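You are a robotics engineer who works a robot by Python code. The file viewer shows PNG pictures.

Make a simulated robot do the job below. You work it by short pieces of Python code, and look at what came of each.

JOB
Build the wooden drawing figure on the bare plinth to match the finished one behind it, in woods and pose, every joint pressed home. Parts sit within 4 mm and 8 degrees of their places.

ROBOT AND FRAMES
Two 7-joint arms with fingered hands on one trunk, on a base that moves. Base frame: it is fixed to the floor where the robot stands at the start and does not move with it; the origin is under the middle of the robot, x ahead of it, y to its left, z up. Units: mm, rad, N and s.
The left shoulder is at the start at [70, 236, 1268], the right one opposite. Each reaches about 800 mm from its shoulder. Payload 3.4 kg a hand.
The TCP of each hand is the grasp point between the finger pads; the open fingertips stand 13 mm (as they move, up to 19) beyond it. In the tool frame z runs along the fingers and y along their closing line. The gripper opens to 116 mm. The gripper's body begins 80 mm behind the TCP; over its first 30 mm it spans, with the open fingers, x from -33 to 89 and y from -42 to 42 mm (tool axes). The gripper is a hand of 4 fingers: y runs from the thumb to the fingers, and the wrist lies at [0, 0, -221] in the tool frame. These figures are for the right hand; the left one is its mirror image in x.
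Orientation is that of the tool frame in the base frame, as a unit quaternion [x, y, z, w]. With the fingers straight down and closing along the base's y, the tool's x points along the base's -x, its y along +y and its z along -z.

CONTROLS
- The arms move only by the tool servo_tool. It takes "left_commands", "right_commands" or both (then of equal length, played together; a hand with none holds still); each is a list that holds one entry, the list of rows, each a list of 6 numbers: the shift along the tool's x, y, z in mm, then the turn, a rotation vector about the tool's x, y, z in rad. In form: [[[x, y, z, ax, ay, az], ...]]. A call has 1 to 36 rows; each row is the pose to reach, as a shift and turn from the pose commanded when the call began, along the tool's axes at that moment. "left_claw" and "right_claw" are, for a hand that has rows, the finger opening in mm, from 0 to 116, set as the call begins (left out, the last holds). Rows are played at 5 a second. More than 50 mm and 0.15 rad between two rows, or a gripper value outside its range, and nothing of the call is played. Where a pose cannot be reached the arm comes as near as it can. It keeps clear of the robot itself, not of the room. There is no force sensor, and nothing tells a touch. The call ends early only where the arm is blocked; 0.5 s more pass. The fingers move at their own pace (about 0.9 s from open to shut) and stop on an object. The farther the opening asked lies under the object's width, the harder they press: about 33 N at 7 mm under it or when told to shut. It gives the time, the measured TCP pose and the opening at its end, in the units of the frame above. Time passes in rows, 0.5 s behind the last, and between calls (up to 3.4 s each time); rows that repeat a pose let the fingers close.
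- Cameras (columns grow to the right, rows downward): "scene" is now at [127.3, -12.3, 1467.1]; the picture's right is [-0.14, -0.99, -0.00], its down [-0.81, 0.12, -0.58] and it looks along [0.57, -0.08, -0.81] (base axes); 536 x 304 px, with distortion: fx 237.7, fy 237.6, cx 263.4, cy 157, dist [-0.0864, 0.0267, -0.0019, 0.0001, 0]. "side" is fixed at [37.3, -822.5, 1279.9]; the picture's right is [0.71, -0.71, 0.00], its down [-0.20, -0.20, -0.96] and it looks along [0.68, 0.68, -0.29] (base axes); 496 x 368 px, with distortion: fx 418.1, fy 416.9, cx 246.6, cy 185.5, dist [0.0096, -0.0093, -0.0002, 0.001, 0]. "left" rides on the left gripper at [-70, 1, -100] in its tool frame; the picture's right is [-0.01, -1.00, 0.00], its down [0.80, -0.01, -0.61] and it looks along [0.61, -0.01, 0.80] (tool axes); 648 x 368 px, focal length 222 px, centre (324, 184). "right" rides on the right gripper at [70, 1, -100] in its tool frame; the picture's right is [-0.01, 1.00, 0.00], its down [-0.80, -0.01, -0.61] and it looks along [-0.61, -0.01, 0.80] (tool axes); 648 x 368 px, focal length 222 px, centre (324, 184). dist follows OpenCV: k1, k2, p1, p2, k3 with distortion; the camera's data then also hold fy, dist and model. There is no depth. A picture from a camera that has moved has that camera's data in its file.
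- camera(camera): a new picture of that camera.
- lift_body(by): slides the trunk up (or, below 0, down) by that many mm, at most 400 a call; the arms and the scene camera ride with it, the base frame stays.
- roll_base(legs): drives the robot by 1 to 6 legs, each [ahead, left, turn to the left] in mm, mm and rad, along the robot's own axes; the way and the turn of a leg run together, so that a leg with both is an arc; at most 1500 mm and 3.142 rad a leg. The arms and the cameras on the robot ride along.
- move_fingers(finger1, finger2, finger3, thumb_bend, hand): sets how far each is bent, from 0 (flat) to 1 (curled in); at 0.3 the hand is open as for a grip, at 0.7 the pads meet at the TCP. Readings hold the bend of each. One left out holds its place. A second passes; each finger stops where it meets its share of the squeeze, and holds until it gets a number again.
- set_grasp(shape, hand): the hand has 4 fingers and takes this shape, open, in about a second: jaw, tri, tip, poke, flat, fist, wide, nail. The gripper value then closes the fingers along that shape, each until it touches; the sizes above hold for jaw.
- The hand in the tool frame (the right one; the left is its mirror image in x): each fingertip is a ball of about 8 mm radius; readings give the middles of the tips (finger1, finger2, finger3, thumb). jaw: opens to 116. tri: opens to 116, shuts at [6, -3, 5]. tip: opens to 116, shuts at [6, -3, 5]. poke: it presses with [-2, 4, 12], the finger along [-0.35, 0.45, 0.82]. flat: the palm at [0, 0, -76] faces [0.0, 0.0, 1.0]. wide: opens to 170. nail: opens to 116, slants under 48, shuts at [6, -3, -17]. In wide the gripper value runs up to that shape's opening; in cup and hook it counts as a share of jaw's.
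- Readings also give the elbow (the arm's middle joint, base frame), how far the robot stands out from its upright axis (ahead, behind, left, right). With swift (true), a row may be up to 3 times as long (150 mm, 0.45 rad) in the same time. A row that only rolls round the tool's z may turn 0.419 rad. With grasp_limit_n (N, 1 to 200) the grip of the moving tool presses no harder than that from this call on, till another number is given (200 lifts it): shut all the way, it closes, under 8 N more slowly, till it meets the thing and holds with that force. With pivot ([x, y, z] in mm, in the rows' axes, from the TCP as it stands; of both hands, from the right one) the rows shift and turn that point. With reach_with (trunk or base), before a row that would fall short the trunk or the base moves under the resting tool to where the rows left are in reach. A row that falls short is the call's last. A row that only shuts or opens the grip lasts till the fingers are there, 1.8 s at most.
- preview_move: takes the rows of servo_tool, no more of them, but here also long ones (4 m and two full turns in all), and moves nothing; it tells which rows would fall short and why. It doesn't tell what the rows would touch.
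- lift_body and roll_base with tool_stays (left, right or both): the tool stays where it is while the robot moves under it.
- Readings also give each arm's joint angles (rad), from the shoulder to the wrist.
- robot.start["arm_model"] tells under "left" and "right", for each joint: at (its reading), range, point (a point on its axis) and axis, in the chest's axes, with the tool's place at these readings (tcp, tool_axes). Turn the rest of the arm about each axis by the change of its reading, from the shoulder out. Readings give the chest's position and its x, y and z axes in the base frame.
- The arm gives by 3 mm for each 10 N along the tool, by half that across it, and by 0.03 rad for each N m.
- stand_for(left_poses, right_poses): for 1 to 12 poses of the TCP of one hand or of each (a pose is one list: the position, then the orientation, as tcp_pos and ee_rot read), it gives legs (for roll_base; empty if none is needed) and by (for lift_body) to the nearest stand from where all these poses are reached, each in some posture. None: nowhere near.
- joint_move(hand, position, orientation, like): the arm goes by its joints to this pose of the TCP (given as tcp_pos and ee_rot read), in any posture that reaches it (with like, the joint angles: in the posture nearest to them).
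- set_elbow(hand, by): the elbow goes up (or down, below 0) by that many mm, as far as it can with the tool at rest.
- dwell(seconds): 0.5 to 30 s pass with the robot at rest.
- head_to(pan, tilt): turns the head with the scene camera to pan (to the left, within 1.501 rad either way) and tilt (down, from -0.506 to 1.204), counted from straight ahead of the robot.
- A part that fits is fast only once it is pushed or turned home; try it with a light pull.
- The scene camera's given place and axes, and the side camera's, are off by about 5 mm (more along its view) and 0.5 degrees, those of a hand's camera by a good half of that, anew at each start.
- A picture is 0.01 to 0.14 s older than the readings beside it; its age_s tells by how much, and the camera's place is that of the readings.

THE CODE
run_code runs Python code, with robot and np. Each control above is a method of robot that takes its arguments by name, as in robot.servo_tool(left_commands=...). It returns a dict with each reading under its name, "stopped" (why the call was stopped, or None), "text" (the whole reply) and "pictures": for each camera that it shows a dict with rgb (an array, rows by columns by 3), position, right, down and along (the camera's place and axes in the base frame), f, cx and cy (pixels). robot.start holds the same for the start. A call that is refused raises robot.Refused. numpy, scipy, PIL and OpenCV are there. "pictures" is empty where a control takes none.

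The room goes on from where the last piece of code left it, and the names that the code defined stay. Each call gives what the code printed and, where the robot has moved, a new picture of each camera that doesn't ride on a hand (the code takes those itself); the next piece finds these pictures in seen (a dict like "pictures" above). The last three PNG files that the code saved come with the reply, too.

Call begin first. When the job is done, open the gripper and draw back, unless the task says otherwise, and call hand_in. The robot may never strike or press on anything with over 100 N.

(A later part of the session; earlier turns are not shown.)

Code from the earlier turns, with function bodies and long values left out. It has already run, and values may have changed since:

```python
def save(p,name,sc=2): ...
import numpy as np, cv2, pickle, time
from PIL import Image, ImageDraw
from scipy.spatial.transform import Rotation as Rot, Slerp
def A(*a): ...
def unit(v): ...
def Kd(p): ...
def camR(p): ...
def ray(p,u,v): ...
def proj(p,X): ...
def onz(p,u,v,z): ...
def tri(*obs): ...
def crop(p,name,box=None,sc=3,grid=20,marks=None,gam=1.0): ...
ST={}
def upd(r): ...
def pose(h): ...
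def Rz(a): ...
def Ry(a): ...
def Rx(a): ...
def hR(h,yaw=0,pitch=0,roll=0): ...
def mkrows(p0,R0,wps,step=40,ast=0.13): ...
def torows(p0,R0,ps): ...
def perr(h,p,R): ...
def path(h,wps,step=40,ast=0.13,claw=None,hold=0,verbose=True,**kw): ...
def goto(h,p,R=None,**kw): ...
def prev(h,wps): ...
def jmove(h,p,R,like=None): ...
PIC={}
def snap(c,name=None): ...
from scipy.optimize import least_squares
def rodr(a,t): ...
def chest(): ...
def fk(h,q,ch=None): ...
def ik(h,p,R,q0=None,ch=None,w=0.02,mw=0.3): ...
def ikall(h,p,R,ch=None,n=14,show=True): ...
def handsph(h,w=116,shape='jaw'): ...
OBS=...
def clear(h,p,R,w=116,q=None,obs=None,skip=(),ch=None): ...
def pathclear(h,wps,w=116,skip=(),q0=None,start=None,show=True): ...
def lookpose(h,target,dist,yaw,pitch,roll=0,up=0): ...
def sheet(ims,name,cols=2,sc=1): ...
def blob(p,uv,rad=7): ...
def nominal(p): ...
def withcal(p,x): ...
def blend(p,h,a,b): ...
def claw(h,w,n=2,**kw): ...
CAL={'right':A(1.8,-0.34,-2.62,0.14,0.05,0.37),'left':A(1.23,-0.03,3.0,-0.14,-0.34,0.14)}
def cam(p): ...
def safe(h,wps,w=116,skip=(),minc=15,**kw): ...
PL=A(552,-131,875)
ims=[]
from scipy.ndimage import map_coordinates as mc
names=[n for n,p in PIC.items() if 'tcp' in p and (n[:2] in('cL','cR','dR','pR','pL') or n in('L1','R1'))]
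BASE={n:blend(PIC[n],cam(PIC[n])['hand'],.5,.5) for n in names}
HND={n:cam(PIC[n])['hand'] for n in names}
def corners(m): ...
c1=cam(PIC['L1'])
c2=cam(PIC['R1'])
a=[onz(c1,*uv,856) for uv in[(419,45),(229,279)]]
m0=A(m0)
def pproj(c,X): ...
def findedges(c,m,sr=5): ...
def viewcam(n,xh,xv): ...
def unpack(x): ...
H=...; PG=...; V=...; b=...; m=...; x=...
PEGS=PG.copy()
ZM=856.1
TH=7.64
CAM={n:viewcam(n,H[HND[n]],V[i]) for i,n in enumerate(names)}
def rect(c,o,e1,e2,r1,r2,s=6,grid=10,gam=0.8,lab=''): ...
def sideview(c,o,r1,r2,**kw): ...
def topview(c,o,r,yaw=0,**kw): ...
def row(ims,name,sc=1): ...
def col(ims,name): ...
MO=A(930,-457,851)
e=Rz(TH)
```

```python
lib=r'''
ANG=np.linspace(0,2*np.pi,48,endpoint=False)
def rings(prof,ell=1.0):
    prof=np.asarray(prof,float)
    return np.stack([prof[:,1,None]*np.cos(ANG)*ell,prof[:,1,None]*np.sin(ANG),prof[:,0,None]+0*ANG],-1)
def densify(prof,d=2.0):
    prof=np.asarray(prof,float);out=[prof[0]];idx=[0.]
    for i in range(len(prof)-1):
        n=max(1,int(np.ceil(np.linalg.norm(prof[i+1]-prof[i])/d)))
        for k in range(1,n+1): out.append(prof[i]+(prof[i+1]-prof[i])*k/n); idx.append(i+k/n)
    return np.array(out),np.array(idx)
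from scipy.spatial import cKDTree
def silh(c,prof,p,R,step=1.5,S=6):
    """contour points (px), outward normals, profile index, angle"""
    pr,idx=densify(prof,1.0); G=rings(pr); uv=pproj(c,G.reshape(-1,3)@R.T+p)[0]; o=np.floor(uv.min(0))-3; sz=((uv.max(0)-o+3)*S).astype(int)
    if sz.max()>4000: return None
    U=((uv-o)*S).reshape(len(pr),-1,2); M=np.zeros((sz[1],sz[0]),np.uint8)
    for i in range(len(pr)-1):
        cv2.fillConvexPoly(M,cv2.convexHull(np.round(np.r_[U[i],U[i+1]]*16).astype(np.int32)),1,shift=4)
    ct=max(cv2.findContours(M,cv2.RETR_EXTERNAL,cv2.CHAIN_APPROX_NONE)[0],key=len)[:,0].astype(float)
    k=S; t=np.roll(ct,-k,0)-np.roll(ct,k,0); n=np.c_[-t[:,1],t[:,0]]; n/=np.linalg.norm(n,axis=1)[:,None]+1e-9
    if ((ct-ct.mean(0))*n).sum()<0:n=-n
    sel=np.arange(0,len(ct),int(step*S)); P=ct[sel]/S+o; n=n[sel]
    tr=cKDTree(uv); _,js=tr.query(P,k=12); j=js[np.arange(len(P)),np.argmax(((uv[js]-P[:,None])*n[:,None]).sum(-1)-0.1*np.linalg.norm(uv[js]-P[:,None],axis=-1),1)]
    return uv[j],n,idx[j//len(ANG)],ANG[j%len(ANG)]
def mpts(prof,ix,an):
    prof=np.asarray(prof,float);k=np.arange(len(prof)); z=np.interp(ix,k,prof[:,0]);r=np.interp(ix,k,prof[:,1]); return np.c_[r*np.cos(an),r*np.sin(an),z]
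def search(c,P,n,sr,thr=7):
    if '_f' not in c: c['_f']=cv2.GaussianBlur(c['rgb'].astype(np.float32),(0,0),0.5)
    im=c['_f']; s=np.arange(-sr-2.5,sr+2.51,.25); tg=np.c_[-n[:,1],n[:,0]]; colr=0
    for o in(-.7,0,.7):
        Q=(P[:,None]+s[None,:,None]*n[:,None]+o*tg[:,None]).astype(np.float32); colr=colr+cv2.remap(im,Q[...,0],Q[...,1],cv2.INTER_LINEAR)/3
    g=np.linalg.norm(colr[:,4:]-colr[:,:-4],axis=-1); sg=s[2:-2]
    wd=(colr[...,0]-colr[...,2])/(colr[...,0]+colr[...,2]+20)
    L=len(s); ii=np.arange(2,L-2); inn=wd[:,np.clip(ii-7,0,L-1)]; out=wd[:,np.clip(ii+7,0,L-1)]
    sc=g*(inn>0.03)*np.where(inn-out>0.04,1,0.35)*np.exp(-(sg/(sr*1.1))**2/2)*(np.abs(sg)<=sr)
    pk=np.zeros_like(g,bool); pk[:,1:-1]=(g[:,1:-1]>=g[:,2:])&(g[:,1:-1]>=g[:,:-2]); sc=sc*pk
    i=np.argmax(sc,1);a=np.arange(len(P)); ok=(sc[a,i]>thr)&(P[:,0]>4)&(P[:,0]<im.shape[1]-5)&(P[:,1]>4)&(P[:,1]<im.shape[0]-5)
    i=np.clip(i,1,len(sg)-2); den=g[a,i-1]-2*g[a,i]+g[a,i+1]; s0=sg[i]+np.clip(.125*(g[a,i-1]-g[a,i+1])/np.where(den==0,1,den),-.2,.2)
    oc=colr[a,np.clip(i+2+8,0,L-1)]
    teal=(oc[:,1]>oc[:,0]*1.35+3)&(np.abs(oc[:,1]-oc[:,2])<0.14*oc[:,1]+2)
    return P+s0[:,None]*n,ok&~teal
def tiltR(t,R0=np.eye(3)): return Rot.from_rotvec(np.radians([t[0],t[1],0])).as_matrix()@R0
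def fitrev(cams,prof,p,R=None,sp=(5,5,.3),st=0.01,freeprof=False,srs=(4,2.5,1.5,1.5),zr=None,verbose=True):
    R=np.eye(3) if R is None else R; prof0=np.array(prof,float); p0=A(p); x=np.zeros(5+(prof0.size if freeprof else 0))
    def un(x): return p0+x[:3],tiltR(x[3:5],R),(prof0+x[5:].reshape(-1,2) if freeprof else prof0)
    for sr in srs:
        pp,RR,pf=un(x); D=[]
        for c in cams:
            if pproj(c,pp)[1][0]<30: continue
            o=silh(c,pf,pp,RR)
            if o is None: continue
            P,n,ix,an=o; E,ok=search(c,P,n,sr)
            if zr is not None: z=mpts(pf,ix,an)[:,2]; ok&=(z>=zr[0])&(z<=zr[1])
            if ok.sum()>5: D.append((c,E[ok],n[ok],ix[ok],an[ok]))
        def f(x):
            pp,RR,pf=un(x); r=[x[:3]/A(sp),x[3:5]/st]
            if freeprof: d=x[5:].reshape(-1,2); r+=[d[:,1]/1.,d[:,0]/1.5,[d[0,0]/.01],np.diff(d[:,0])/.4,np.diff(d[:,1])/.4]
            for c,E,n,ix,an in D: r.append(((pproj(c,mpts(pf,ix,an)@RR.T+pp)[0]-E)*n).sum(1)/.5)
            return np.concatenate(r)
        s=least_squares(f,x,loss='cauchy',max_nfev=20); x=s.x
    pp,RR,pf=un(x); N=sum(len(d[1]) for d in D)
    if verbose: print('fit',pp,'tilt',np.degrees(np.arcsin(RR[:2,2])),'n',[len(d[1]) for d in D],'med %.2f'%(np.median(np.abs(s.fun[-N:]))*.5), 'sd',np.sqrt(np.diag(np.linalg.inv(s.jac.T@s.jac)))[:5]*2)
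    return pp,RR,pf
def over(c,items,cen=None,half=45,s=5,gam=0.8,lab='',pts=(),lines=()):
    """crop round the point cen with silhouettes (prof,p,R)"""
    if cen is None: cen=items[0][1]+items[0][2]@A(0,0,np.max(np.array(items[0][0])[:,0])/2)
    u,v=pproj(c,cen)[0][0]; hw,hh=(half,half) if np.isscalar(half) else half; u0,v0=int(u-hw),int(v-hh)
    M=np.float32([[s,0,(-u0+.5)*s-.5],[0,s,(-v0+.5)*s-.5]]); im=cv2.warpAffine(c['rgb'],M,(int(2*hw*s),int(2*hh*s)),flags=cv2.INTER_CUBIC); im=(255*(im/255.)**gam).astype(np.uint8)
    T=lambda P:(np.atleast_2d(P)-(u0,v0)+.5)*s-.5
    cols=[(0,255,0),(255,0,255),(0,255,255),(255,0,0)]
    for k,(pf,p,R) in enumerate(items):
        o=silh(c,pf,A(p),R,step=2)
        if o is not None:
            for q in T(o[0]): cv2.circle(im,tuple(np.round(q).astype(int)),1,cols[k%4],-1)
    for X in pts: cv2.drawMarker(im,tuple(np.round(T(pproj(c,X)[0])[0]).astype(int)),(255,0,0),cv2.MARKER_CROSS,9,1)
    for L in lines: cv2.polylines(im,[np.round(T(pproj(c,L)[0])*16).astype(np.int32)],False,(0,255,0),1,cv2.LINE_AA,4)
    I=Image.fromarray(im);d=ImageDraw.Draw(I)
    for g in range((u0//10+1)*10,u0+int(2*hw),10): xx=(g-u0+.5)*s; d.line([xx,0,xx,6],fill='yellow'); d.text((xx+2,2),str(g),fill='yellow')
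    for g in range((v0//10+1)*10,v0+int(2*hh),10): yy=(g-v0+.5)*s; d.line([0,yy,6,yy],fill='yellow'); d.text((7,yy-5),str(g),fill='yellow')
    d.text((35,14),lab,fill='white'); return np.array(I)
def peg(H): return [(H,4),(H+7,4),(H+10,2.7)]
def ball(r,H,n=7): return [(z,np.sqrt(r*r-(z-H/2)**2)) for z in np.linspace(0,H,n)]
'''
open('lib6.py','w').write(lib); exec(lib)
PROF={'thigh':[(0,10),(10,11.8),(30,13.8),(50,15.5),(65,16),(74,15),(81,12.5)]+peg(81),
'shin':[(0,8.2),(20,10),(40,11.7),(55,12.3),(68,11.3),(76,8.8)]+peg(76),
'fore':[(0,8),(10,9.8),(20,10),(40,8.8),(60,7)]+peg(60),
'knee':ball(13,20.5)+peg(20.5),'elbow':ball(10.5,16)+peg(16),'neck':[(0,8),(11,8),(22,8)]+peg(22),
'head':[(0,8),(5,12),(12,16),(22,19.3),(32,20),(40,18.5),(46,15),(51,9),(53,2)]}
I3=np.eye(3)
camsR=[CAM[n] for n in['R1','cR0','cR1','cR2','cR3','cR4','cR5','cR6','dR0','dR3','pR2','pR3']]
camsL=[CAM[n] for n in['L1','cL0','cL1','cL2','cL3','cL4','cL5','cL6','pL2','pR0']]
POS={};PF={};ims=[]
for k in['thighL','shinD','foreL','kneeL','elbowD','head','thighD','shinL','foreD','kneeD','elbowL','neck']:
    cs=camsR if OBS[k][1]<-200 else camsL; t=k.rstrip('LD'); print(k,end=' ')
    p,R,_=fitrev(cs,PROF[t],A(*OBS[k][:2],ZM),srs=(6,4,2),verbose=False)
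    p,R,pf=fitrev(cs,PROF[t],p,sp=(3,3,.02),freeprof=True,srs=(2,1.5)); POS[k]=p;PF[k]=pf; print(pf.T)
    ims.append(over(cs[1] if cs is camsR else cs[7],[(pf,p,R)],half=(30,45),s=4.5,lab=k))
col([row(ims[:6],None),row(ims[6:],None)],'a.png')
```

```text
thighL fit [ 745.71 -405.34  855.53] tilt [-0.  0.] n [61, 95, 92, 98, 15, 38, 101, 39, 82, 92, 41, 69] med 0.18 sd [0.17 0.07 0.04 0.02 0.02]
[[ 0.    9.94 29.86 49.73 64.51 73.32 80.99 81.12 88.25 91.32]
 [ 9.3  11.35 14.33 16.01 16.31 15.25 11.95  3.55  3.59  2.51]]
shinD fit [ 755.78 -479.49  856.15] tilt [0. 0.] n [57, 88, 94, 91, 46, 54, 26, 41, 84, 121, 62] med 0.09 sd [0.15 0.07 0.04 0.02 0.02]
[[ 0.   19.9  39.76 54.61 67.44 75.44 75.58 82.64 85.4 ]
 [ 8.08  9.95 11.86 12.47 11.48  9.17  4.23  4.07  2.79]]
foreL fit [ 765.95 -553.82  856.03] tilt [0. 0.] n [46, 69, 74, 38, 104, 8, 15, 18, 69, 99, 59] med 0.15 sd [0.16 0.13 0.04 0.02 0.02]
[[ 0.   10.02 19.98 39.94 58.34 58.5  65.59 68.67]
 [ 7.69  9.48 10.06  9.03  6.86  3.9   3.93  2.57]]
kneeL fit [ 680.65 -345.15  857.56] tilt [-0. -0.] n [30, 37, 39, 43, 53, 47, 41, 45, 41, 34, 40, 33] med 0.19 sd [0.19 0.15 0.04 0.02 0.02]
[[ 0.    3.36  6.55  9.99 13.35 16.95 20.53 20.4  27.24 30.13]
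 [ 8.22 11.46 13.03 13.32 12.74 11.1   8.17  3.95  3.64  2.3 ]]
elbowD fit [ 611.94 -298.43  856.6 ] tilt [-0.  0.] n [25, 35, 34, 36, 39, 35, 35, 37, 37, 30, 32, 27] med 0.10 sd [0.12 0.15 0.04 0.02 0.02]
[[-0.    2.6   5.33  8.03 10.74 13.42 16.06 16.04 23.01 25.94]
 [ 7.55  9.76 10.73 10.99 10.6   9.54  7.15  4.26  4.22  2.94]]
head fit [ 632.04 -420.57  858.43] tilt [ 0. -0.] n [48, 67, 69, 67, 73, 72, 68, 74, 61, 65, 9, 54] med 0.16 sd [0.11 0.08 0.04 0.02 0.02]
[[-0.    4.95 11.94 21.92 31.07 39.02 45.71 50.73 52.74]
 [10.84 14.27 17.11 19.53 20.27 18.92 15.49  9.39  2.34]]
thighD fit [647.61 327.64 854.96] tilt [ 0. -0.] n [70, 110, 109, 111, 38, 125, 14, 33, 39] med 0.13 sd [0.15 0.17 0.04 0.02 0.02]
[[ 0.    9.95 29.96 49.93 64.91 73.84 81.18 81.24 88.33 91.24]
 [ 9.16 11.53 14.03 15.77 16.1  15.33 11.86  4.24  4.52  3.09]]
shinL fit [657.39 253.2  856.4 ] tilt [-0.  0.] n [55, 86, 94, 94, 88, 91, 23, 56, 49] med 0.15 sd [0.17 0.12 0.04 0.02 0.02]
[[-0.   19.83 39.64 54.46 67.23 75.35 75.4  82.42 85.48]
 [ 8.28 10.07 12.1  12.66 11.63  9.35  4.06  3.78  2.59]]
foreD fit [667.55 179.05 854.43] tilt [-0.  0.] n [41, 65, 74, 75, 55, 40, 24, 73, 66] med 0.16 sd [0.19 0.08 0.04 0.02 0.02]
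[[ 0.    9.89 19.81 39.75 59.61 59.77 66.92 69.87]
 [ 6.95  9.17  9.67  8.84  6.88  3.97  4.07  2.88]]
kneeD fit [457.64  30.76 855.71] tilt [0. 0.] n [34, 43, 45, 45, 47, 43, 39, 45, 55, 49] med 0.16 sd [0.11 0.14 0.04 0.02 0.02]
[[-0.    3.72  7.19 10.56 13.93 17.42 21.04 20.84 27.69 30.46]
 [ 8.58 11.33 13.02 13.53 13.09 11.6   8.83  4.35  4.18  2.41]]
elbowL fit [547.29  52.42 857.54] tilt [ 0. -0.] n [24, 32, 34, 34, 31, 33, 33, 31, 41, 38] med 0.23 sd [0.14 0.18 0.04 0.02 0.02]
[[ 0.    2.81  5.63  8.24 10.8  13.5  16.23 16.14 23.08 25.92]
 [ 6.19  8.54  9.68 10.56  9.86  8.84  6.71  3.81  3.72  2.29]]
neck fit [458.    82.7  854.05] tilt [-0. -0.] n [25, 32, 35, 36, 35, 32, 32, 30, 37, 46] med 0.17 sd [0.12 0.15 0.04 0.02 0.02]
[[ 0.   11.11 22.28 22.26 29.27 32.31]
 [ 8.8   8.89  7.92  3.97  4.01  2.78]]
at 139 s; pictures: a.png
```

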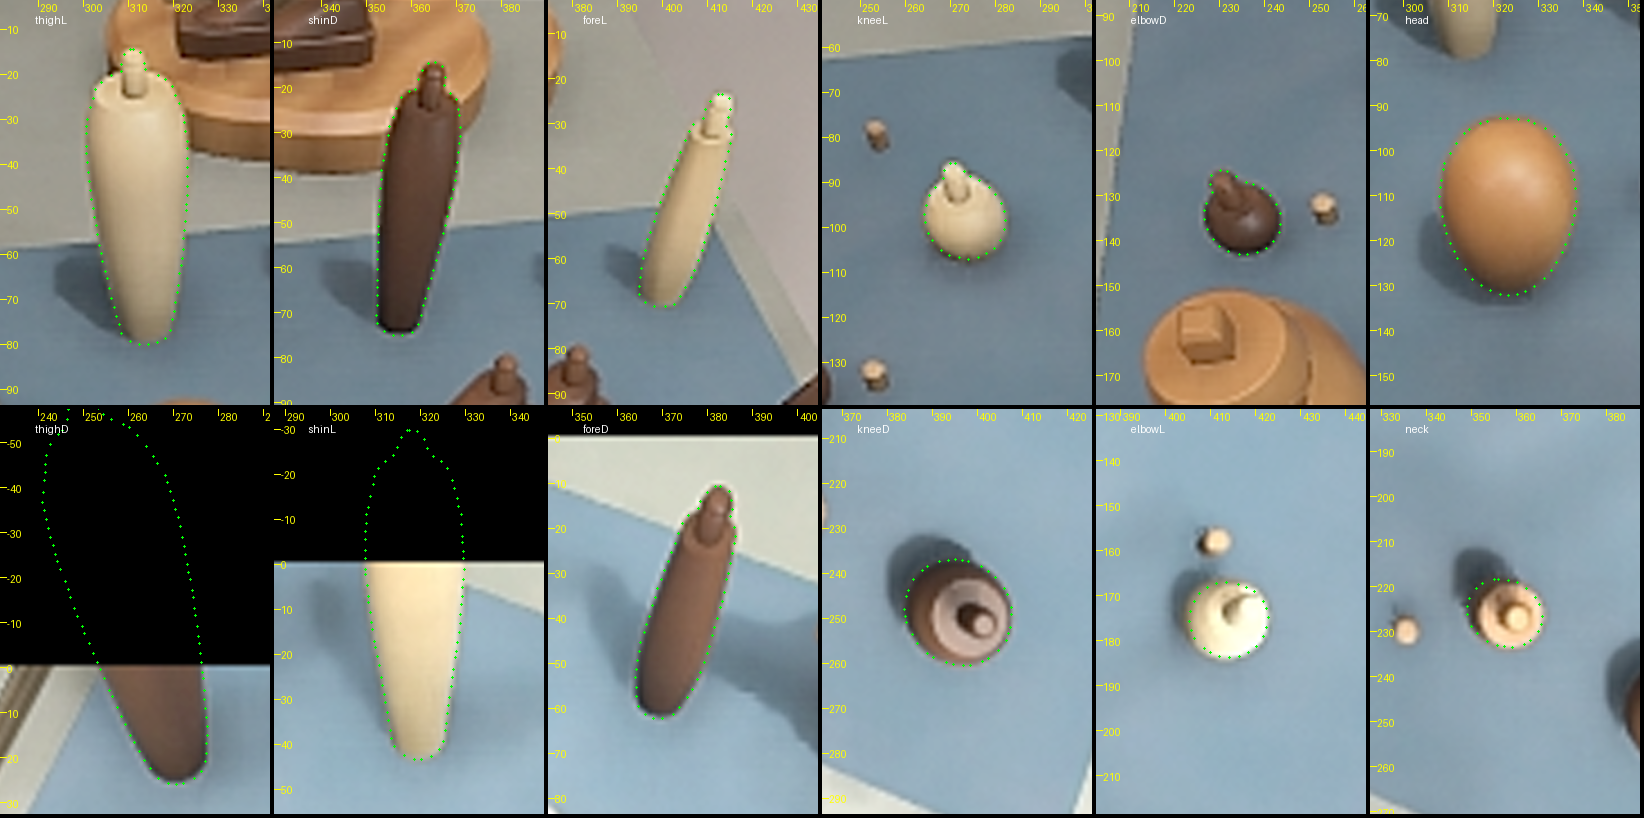

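```python
PROF['thigh']=[(0,9.3),(10,11.5),(30,14.2),(50,15.9),(64,16.2),(73,15.3),(80.2,11.9)]+peg(80.2)
PROF['shin']=[(0,8.2),(20,10),(40,12),(54.6,12.55),(67.4,11.55),(75.5,9.25)]+peg(75.5)
PROF['fore']=[(0,7.6),(9,9.35),(19,9.9),(39,8.95),(58.2,6.9)]+peg(58.2)
PROF['knee']=ball(13.4,21.2)+peg(21.2); PROF['elbow']=ball(10.8,17)+peg(17); PROF['neck']=[(0,8.7),(10,8.7),(20.2,8)]+peg(20.2)
PROF['head']=[(0,8),(2.3,10.8),(7.3,14.3),(14.3,17.1),(24.2,19.5),(33.4,20.3),(41.3,18.9),(48,15.5),(53,9.4),(55,2.3)]
for k in POS: POS[k][2]=ZM
cp=[CAM[n] for n in['pR0','pR1','pL0','pL1','cR1','cL1']]
pp,_,pf=fitrev(cp,[(0,68),(14,68),(18,64)],A(553,-132,851),sp=(5,5,1),freeprof=True,srs=(6,4,2,1.5)); print(pf); PL=pp.copy()
row([topview(c,A(pp[0],pp[1],878),38,yaw=TH,s=5.5) for c in cp[:4]],'a.png')
def pr(k,names,z,r=40,s=5.5,yaw=0): return row([topview(CAM[n],A(*OBS[k][:2],z),r,yaw=yaw,s=s,lab=k+' '+n) for n in names],None)
col([pr('footD',['cR4','cR6','cR2','dR3'],866),pr('footL',['cL0','cL4','cL3','pL2'],866)],'b.png')
```

```text
fit [ 563.06 -132.44  850.83] tilt [-0.19 -0.  ] n [238, 237, 229, 238, 178, 182] med 0.16 sd [0.07 0.06 0.34 0.02 0.17]
[[-0.   75.01]
 [15.07 75.  ]
 [21.08 69.47]]
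at 139 s; pictures: a.png, b.png
```

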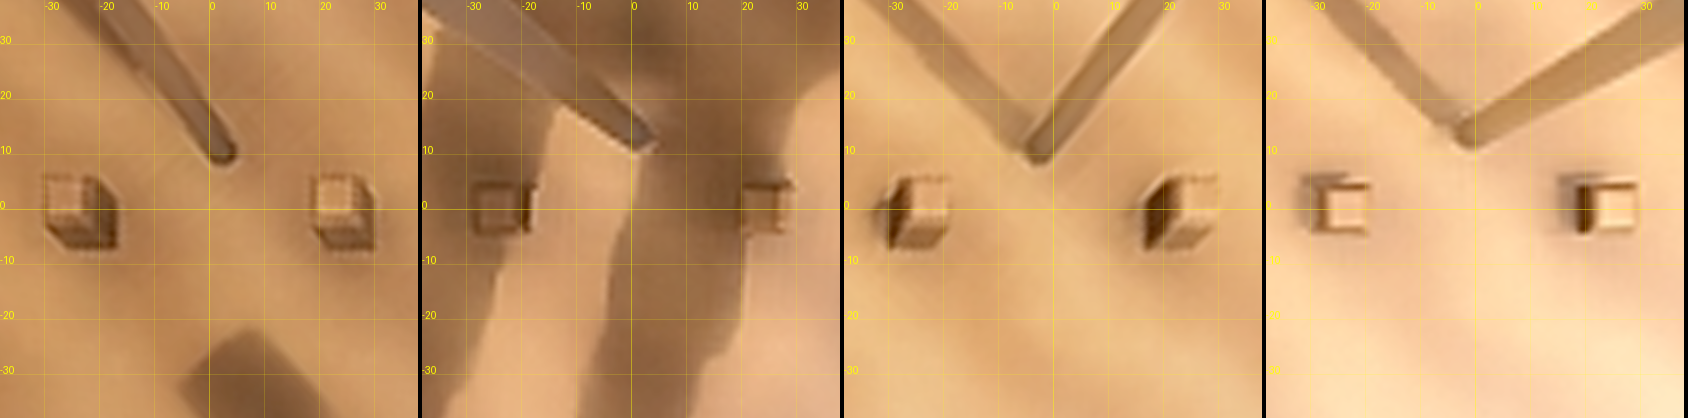

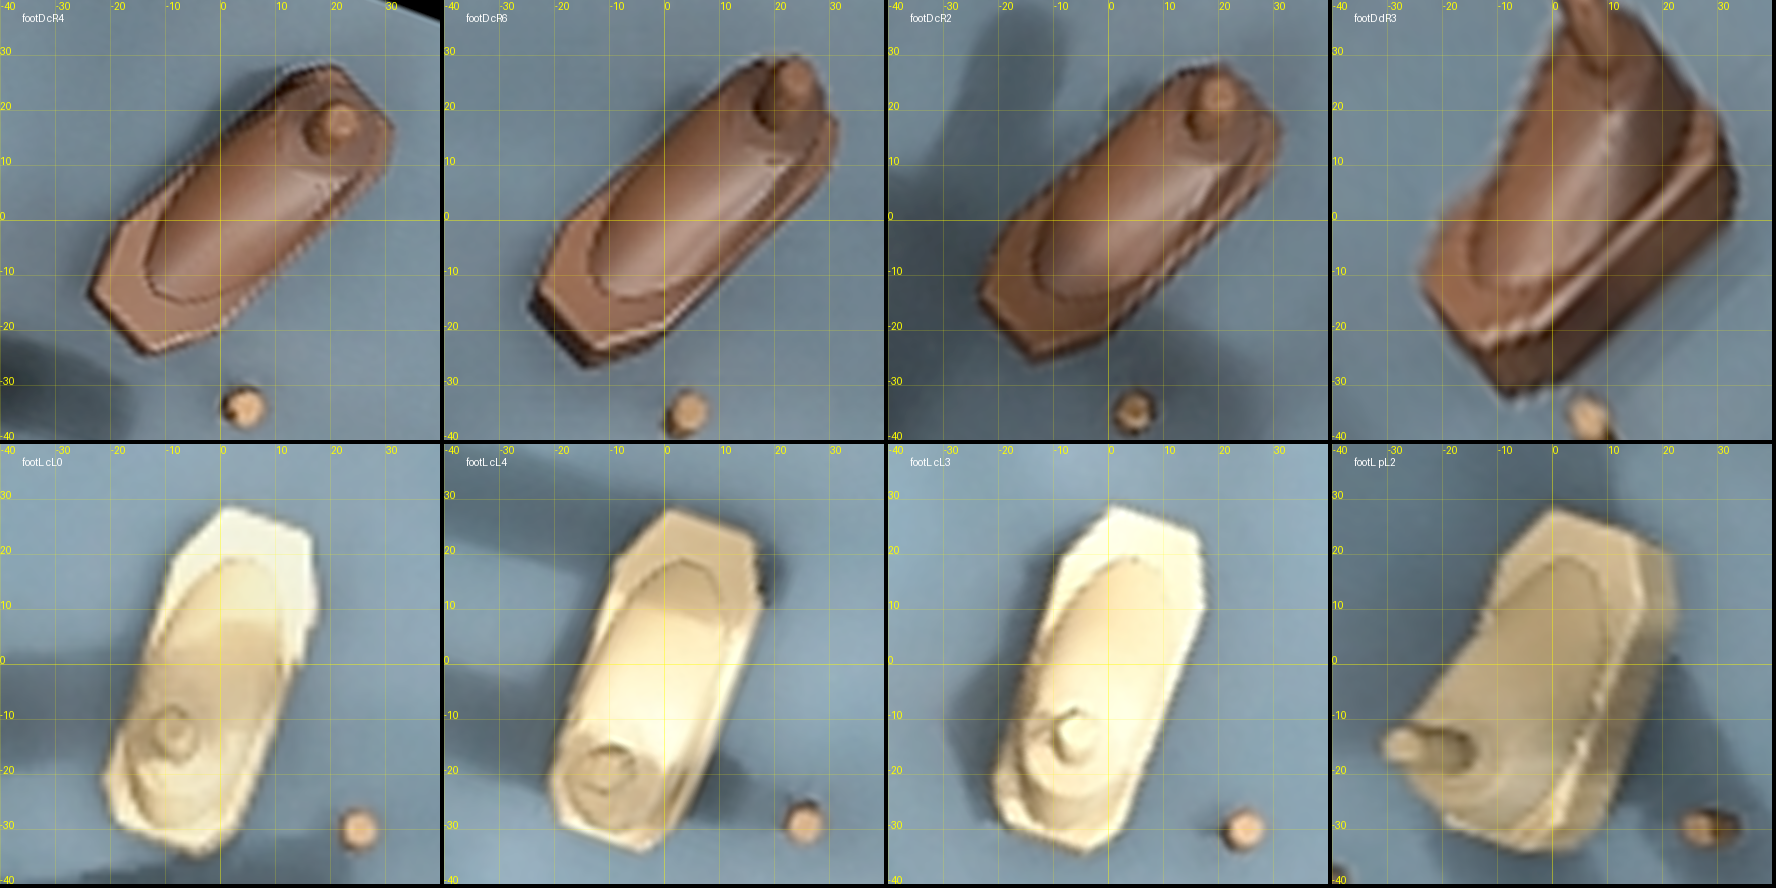

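```python
lib=r'''
def trir(*obs):
    M=np.zeros((3,3));b=np.zeros(3);rs=[]
    for c,X in obs:
        o=c['position'];d=unit(A(X)-o);P=np.eye(3)-np.outer(d,d);M+=P;b+=P@o;rs.append((o,P))
    X=np.linalg.solve(M,b); return X,[round(float(np.linalg.norm(P@(X-o))),2) for o,P in rs]
def tv(o,r,u,yaw=0): return A(o)+Rz(yaw)@A(u,-r,0)
def dens(P,d=0.7,closed=True):
    P=np.asarray(P,float); Q=np.r_[P,P[:1]] if closed else P; out=[]
    for a,b in zip(Q[:-1],Q[1:]):
        n=max(1,int(np.linalg.norm(b-a)/d)); out+=[a+(b-a)*k/n for k in range(n)]
    return np.array(out)
def loft(a,b):
    a=np.asarray(a,float);b=np.asarray(b,float)
    return np.concatenate([dens(a),dens(b)]+[dens([p,q],closed=False) for p,q in zip(a,b)])
def prism(xy,z0,z1): xy=np.asarray(xy,float); return loft(np.c_[xy,np.full(len(xy),z0)],np.c_[xy,np.full(len(xy),z1)])
def ell(cx,cy,z,a,b=None): b=a if b is None else b; return np.c_[cx+a*np.cos(ANG),cy+b*np.sin(ANG),z+0*ANG]
def revp(prof,cx=0,cy=0,k=1): return [loft(ell(cx,cy,z0,r0,r0*k),ell(cx,cy,z1,r1,r1*k)) for (z0,r0),(z1,r1) in zip(prof[:-1],prof[1:])]
def sqpeg(cx,cy,z,a=4.75):
    q=np.array([[1,1],[-1,1],[-1,-1],[1,-1.]]); return [prism(q*a+(cx,cy),z,z+7),loft(np.c_[q*a+(cx,cy),[z+7]*4],np.c_[q*(a-1.4)+(cx,cy),[z+10]*4])]
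def silm(c,pcs,p,R,step=1.5,S=6):
    G=np.concatenate(pcs); uv=pproj(c,G@R.T+p)[0]; o=np.floor(uv.min(0))-3; sz=((uv.max(0)-o+3)*S).astype(int)
    if sz.max()>5000: return None
    U=(uv-o)*S; M=np.zeros((sz[1],sz[0]),np.uint8); i=0
    for g in pcs: cv2.fillConvexPoly(M,cv2.convexHull(np.round(U[i:i+len(g)]*16).astype(np.int32)),1,shift=4); i+=len(g)
    Ps=[];ns=[]
    for ct in cv2.findContours(M,cv2.RETR_EXTERNAL,cv2.CHAIN_APPROX_NONE)[0]:
        ct=ct[:,0].astype(float); k=S; t=np.roll(ct,-k,0)-np.roll(ct,k,0); n=np.c_[-t[:,1],t[:,0]]; n/=np.linalg.norm(n,axis=1)[:,None]+1e-9
        if ((ct-ct.mean(0))*n).sum()<0:n=-n
        sel=np.arange(0,len(ct),int(step*S)); Ps.append(ct[sel]/S+o); ns.append(n[sel])
    P=np.concatenate(Ps);n=np.concatenate(ns)
    _,js=cKDTree(uv).query(P,k=8); j=js[np.arange(len(P)),np.argmax(((uv[js]-P[:,None])*n[:,None]).sum(-1)-0.1*np.linalg.norm(uv[js]-P[:,None],axis=-1),1)]
    return uv[j],n,G[j]
def fitm(cams,pcs,p,R,sp=(5,5,.02),sa=(.01,.01,10),srs=(4,2.5,1.5,1.5),sel=None,verbose=True):
    p0=A(p); x=np.zeros(6); un=lambda x:(p0+x[:3],Rot.from_rotvec(np.radians(x[3:])).as_matrix()@R)
    for sr in srs:
        pp,RR=un(x); D=[]
        for c in cams:
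            if pproj(c,pp)[1][0]<30: continue
            o=silm(c,pcs,pp,RR)
            if o is None: continue
            P,n,G=o; E,ok=search(c,P,n,sr)
            if sel is not None: ok&=sel(G)
            if ok.sum()>5: D.append((c,E[ok],n[ok],G[ok]))
        def f(x):
            pp,RR=un(x); return np.concatenate([x[:3]/A(sp),x[3:]/A(sa)]+[((pproj(c,G@RR.T+pp)[0]-E)*n).sum(1)/.5 for c,E,n,G in D])
        from scipy.optimize import least_squares as ls
        def rho(z):
            o=np.array([np.log1p(z),1/(1+z),-1/(1+z)**2]); o[0,:6]=z[:6];o[1,:6]=1;o[2,:6]=0; return o
        s=ls(f,x,loss=rho,max_nfev=25); x=s.x
    pp,RR=un(x)
    if verbose: print('fit',pp,'yaw %.1f'%np.degrees(np.arctan2(RR[1,0],RR[0,0])),'tilt',np.degrees(np.arcsin(RR[:2,2])),'n',[len(d[1]) for d in D],'med %.2f'%(np.median(np.abs(s.fun[6:]))*.5),'sd',np.sqrt(np.diag(np.linalg.inv(s.jac.T@s.jac)))*2)
    return pp,RR
_silh=silh
def silh(c,prof,p,R,step=1.5,S=6):
    if isinstance(prof,list) and isinstance(prof[0],np.ndarray) and prof[0].ndim==2: return silm(c,prof,p,R,step,S)
    return _silh(c,prof,p,R,step,S)
'''
open('lib7.py','w').write(lib); exec(lib)
o=A(*OBS['footD'][:2],866); tD=trir((CAM['cR4'],tv(o,21.5,18)),(CAM['cR6'],tv(o,24,25.5)),(CAM['cR2'],tv(o,20,22.5))); print(tD)
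o=A(*OBS['footL'][:2],866); tL=trir((CAM['cL0'],tv(o,-8.5,-11.5)),(CAM['cL4'],tv(o,-11,-20)),(CAM['cL3'],tv(o,-6,-12.5)),(CAM['pL2'],tv(o,-27.5,-14.5))); print(tL)
def footm(h=12.5,H=22):
    xy=[(-h,7.7),(6.6-h,12.7),(47.2-h,14.2),(60.2-h,7.7)]; xy=xy+[(x,-y) for x,y in xy[::-1]]
    return [prism(xy,0,11.7),loft(ell(14,0,11.7,25.5,11.5),ell(0,0,H,8.8))]+revp(peg(H))
MOD={'foot':footm()}; ORI={}
POS['footD'],ORI['footD']=fitm(camsR,MOD['foot'],A(*tD[0][:2],ZM),Rz(132))
POS['footL'],ORI['footL']=fitm(camsL,MOD['foot'],A(*tL[0][:2],ZM),Rz(-19))
col([row([over(CAM[n],[(MOD['foot'],POS[k],ORI[k])],cen=POS[k]+ORI[k]@A(18,0,12),half=32,s=6,pts=[POS[k]+A(0,0,32)]) for n in ns],None) for k,ns in(('footD',['cR4','cR0','dR3','cR2']),('footL',['cL0','cL4','pL2','cL6']))],'a.png')
```

```text
(array([ 687.75, -504.91,  889.44]), [0.32, 0.36, 0.07])
(array([565.55, 195.29, 890.77]), [0.35, 0.25, 0.54, 0.31])
fit [ 689.46 -506.32  856.11] yaw 132.6 tilt [ 0. -0.] n [52, 64, 82, 79, 89, 92, 78, 78, 57, 77, 30, 68] med 0.41 sd [0.14 0.13 0.04 0.02 0.02 0.37]
fit [563.75 196.28 856.1 ] yaw -19.6 tilt [-0. -0.] n [63, 76, 77, 76, 70, 90, 81, 48, 75, 39] med 0.44 sd [0.14 0.19 0.04 0.02 0.02 0.42]
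at 139 s; pictures: a.png
```

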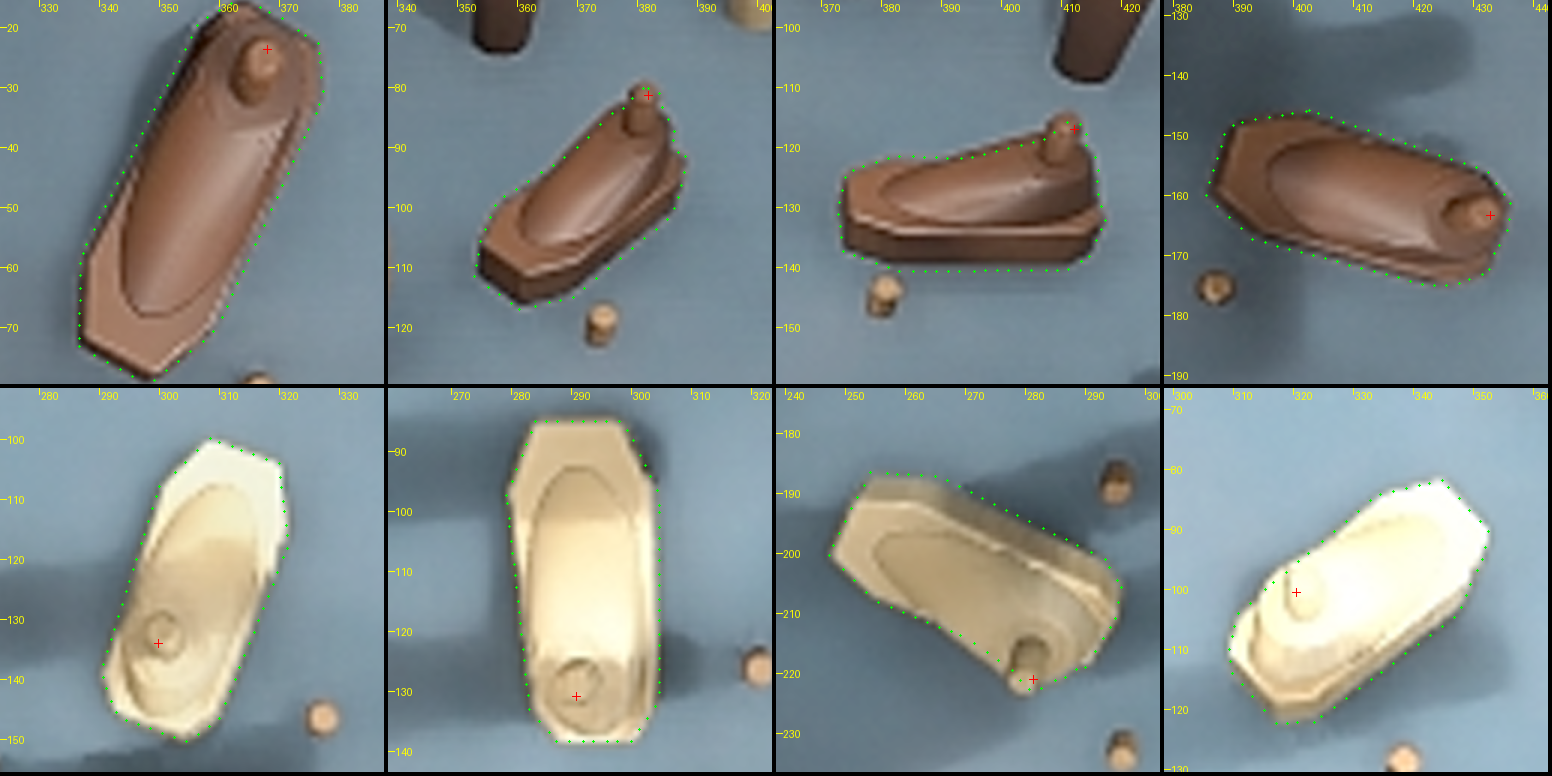

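```python
def footm(h=14.5,H=24):
    xy=[(-h,7.3),(6.6-h,12.2),(47.2-h,13.6),(60.2-h,7.3)]; xy=xy+[(x,-y) for x,y in xy[::-1]]
    return [prism(xy,0,11.7),loft(ell(12.5,0,11.7,25,11.3),ell(0,0,H,8.8))]+revp(peg(H))
MOD['foot']=footm()
for k,cs in(('footD',camsR),('footL',camsL)): POS[k],ORI[k]=fitm(cs,MOD['foot'],POS[k]+ORI[k]@A(2,0,0),ORI[k],srs=(2,1.5))
pr_,Rr_=A(554.8,-214.9,1217),hR('right',85,25)
row([rect(CAM[n],pr_+Rr_@A(19,0,0),Rr_@A(0,-1,0),Rr_@A(0,0,-1),(-80,80),(-20,100),s=4.5) for n in('F_jaw50','F_jaw22')],'a.png')
for k in['pelvis','chest','uarmL','uarmD','handD','handL']: print(k,OBS[k])
col([pr('pelvis',['dR0','cR4','cR6','cR2'],ZM+10,r=50,s=4.3),pr('uarmL',['cR3','cR6','cR1','dR3'],ZM+12,r=50,s=4.3),pr('uarmD',['cL0','cL1','cL3','pR0'],ZM+12,r=50,s=4.3)],'b.png')
col([pr('handD',['cR3','cR4','cR6','dR0'],ZM+30,r=30,s=7),pr('handL',['cL0','cL3','cL5','pL2'],ZM+30,r=30,s=7)],'c.png')
```

```text
fit [ 688.22 -504.98  856.12] yaw 132.6 tilt [ 0. -0.] n [51, 64, 82, 79, 91, 96, 77, 77, 57, 78, 29, 68] med 0.24 sd [0.11 0.11 0.04 0.02 0.02 0.31]
fit [565.65 195.51 856.11] yaw -19.3 tilt [-0. -0.] n [63, 77, 76, 77, 70, 89, 80, 48, 76, 38] med 0.24 sd [0.13 0.12 0.04 0.02 0.02 0.34]
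pelvis (np.float64(528.6809122003283), np.float64(-323.2863916988562), 925, 42)
chest (np.float64(679.8660736657479), np.float64(72.10268157310786), 955, 60)
uarmL (np.float64(544.9028416608185), np.float64(-490.22683011009997), 885, 50)
uarmD (np.float64(465.28312630718284), np.float64(217.59368477637292), 885, 50)
handD (np.float64(651.9230195908399), np.float64(-565.1121777032736), 910, 15)
handL (np.float64(534.9358835647079), np.float64(312.5538232726276), 910, 15)
at 139 s; pictures: a.png, b.png, c.png
```

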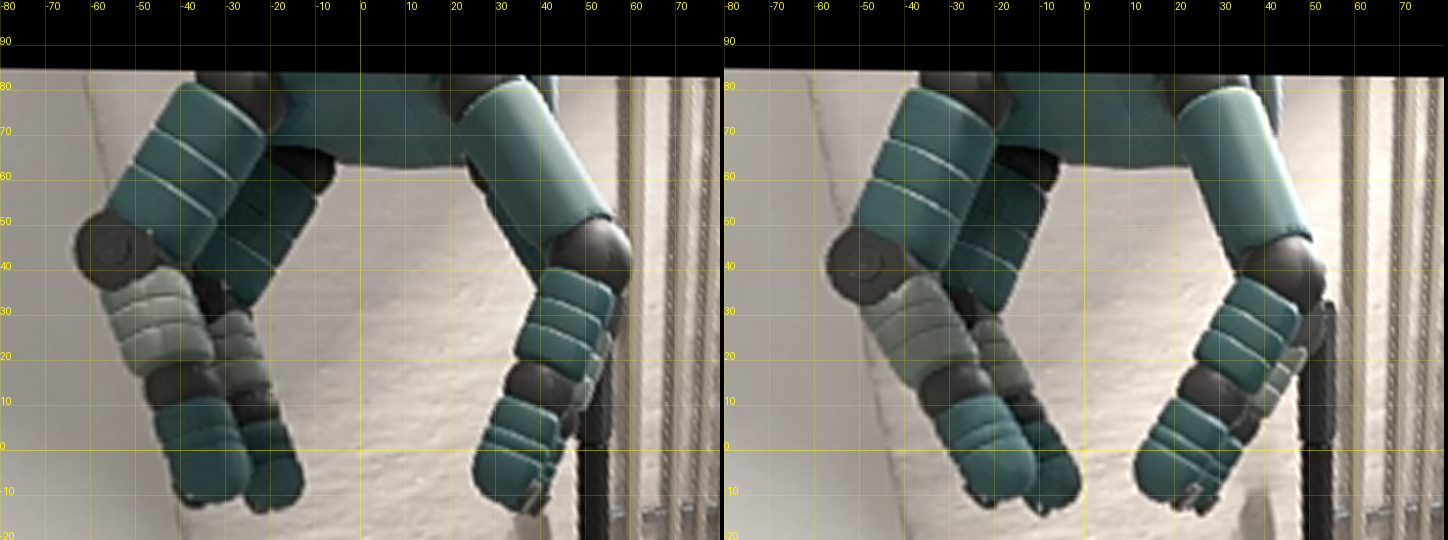

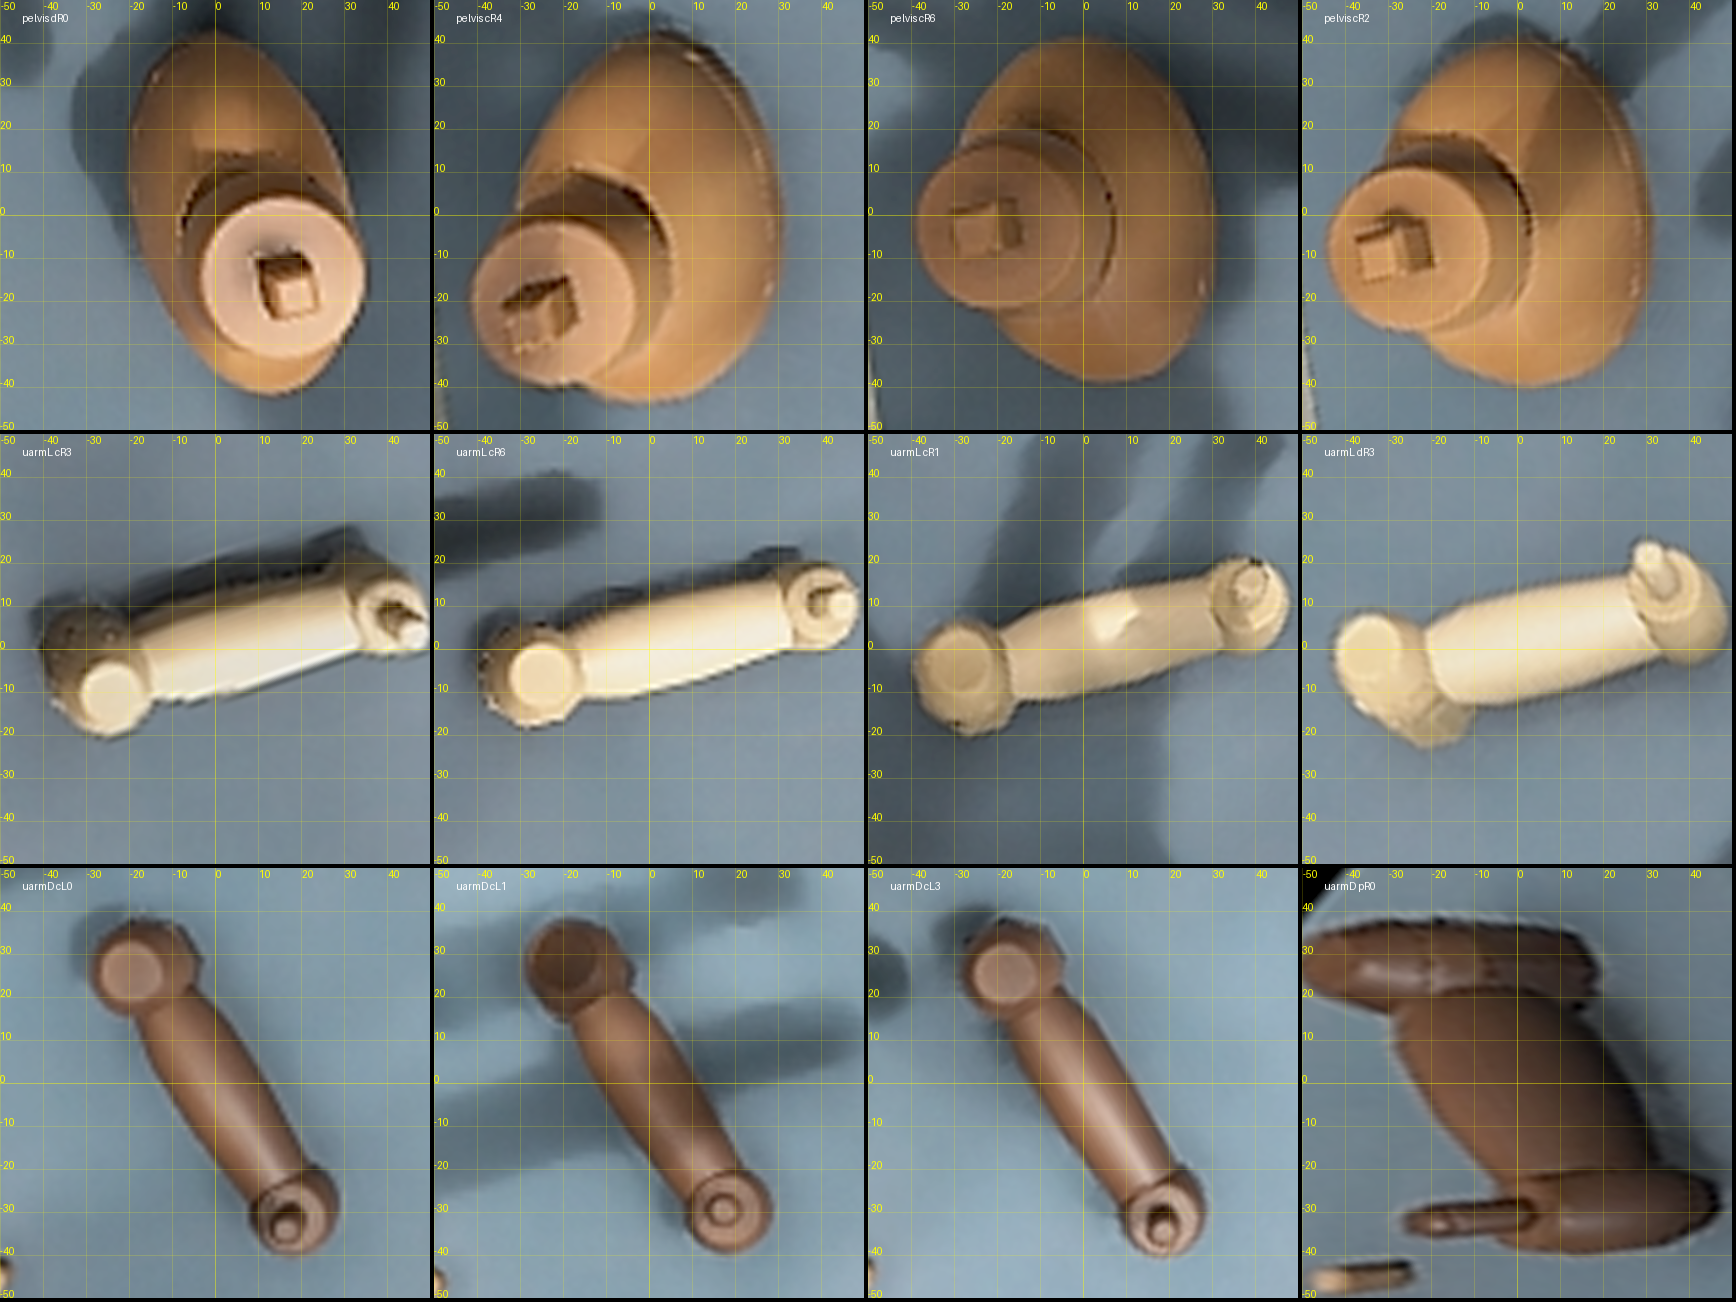

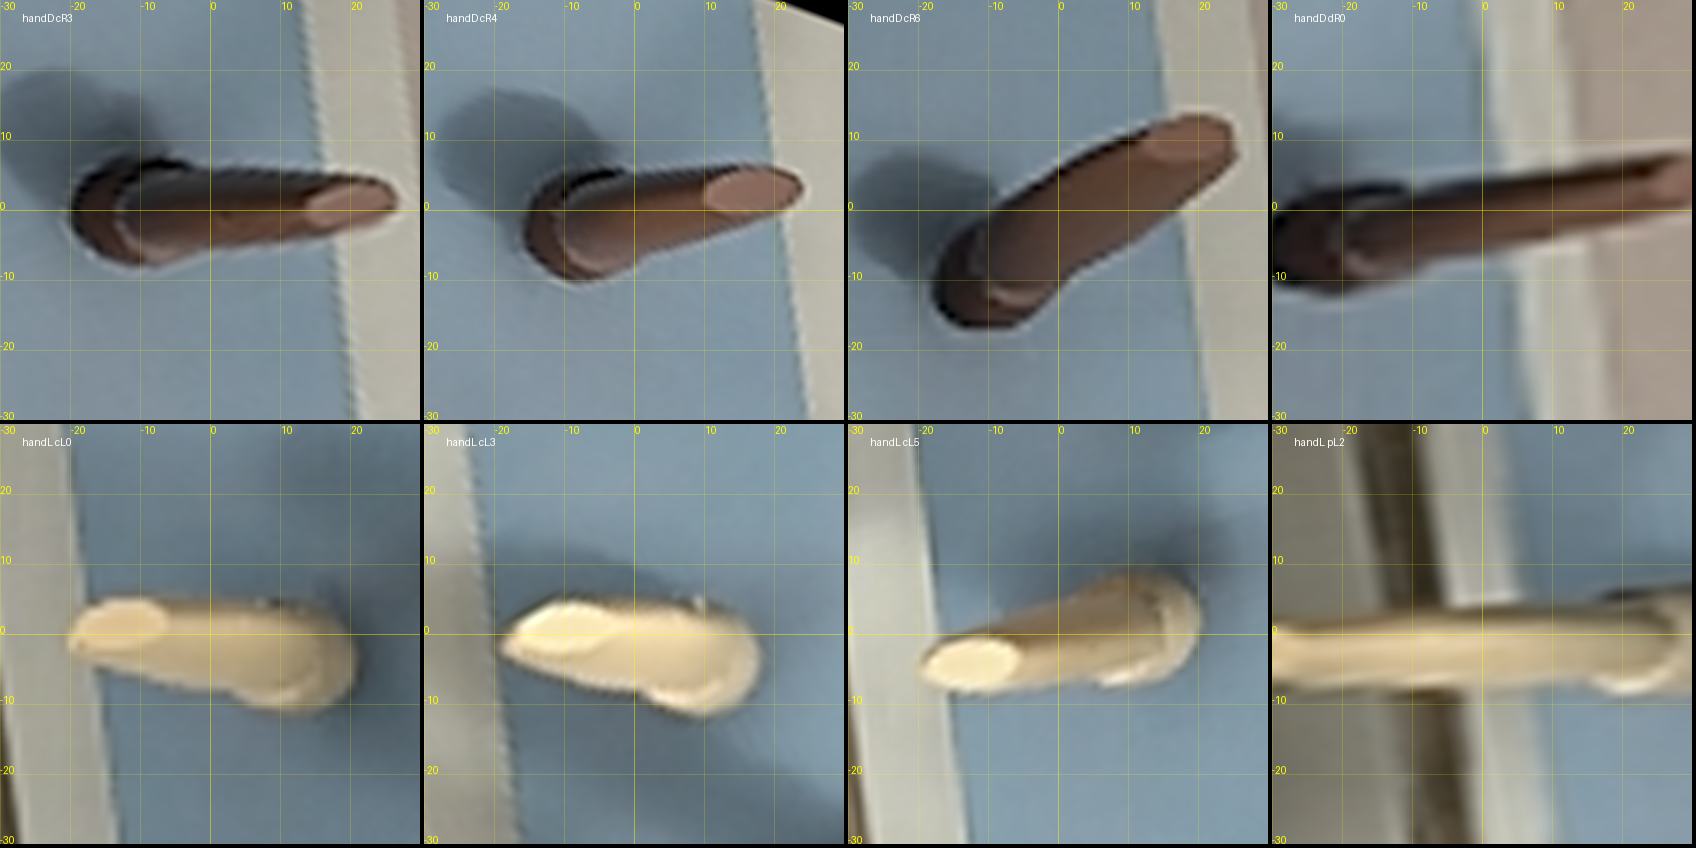

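```python
def lofts(secs,cx=0): return [loft(ell(cx,0,z0,a0,b0),ell(cx,0,z1,a1,b1)) for (z0,a0,b0),(z1,a1,b1) in zip(secs[:-1],secs[1:])]
# part frames: x = the part's front (foot: toe, upper arm: toward elbow), z up
MOD['pelvis']=lofts([(0,26.5,41),(9,26.5,41),(14,26,40),(25,24.5,37),(38,20,30),(46,15,19)])+revp([(46,15),(52,17.5),(57,17.5),(63,15.5)])+sqpeg(0,0,63)
def bracket(s): return loft([(9.5,s*30,35),(-9.5,s*30,35),(-9.5,s*30,54),(9.5,s*30,54)],[(9.5,s*67,49),(-9.5,s*67,49),(-9.5,s*67,54),(9.5,s*67,54)])
MOD['chest']=lofts([(0,18,24),(11,18,24),(36,23,33),(62,26,39),(75,22,34),(83,12,18)])+[bracket(1),bracket(-1)]+sqpeg(0,57,54)+sqpeg(0,-57,54)+revp(peg(83))
def hrev(prof,z): return [loft(np.c_[x0+0*ANG,r0*np.cos(ANG),z+r0*np.sin(ANG)],np.c_[x1+0*ANG,r1*np.cos(ANG),z+r1*np.sin(ANG)]) for (x0,r0),(x1,r1) in zip(prof[:-1],prof[1:])]
UL=67.
MOD['uarm']=revp([(0,11.7),(14,11.7),(20,10.8),(26,7)])+hrev([(8,8.8),(22,10.6),(38,10.3),(60,8)],11)+revp([(0,7.5),(5,9.6),(11,10.2),(17,9.6),(22,7.5)]+peg(22),cx=UL)
MOD['hand']=revp([(0,7.2),(4,8.9),(9,9.2),(14,8)])+lofts([(14,6,8),(27,5,13.8),(42,4,12.8),(51.5,2.8,6)])
for t in PROF: MOD[t]=revp(PROF[t])
for k in POS: ORI.setdefault(k,I3)
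init={'pelvis':(529.5,-327,101),'chest':(677,73,190),'uarmL':(538,-462,-75),'uarmD':(491,233,-149),'handD':(652,-569,10),'handL':(533,311,7)}
for k,(x_,y_,a) in init.items():
    print(k,end=' '); POS[k],ORI[k]=fitm(camsR if y_<-200 else camsL,MOD[k.rstrip('LD')],A(x_,y_,ZM),Rz(a),srs=(6,4,2.5,1.5))
def ov(k,n,half=45,s=4.4): 
    m=MOD[k.rstrip('LD')]; return over(CAM[n],[(m,POS[k],ORI[k])],cen=POS[k]+ORI[k]@np.concatenate(m).mean(0),half=half,s=s,lab=k+' '+n)
col([row([ov('pelvis','dR3'),ov('pelvis','pL0'),ov('chest','cL6',66,3),ov('chest','L1',66,3)],None),row([ov('uarmL','dR3'),ov('uarmL','cR6'),ov('uarmD','pR0'),ov('uarmD','cL0')],None),row([ov('handD','dR3',30,6.6),ov('handD','cR4',30,6.6),ov('handL','cL6',30,6.6),ov('handL','cL5',30,6.6)],None)],'a.png')
```

```text
pelvis fit [ 530.12 -326.39  856.09] yaw 100.2 tilt [ 0.   -0.01] n [77, 93, 113, 106, 97, 106, 90, 109, 63, 111, 60, 92] med 0.55 sd [0.11 0.11 0.04 0.02 0.02 0.56]
chest fit [682.08  79.61 856.11] yaw -172.3 tilt [ 0. -0.] n [96, 113, 111, 104, 71, 93, 165, 178, 37] med 0.51 sd [0.09 0.15 0.04 0.02 0.02 0.12]
uarmL fit [ 539.07 -462.57  856.09] yaw -76.3 tilt [ 0. -0.] n [75, 109, 107, 89, 100, 99, 91, 107, 75, 103, 86] med 0.31 sd [0.13 0.17 0.04 0.02 0.02 0.18]
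uarmD fit [492.04 234.58 856.08] yaw -147.8 tilt [-0. -0.] n [79, 99, 100, 99, 106, 87, 93, 107, 100, 90] med 0.27 sd [0.14 0.15 0.04 0.02 0.02 0.19]
handD fit [ 652.42 -569.5   856.11] yaw 7.0 tilt [0. 0.] n [34, 55, 62, 40, 43, 52, 56, 53, 40, 63, 43] med 0.22 sd [0.1  0.13 0.04 0.02 0.02 0.94]
handL fit [533.61 312.81 856.11] yaw 6.6 tilt [-0. -0.] n [38, 51, 53, 55, 43, 45, 56, 51, 52] med 0.35 sd [0.13 0.18 0.04 0.02 0.02 1.27]
at 139 s; pictures: a.png
```

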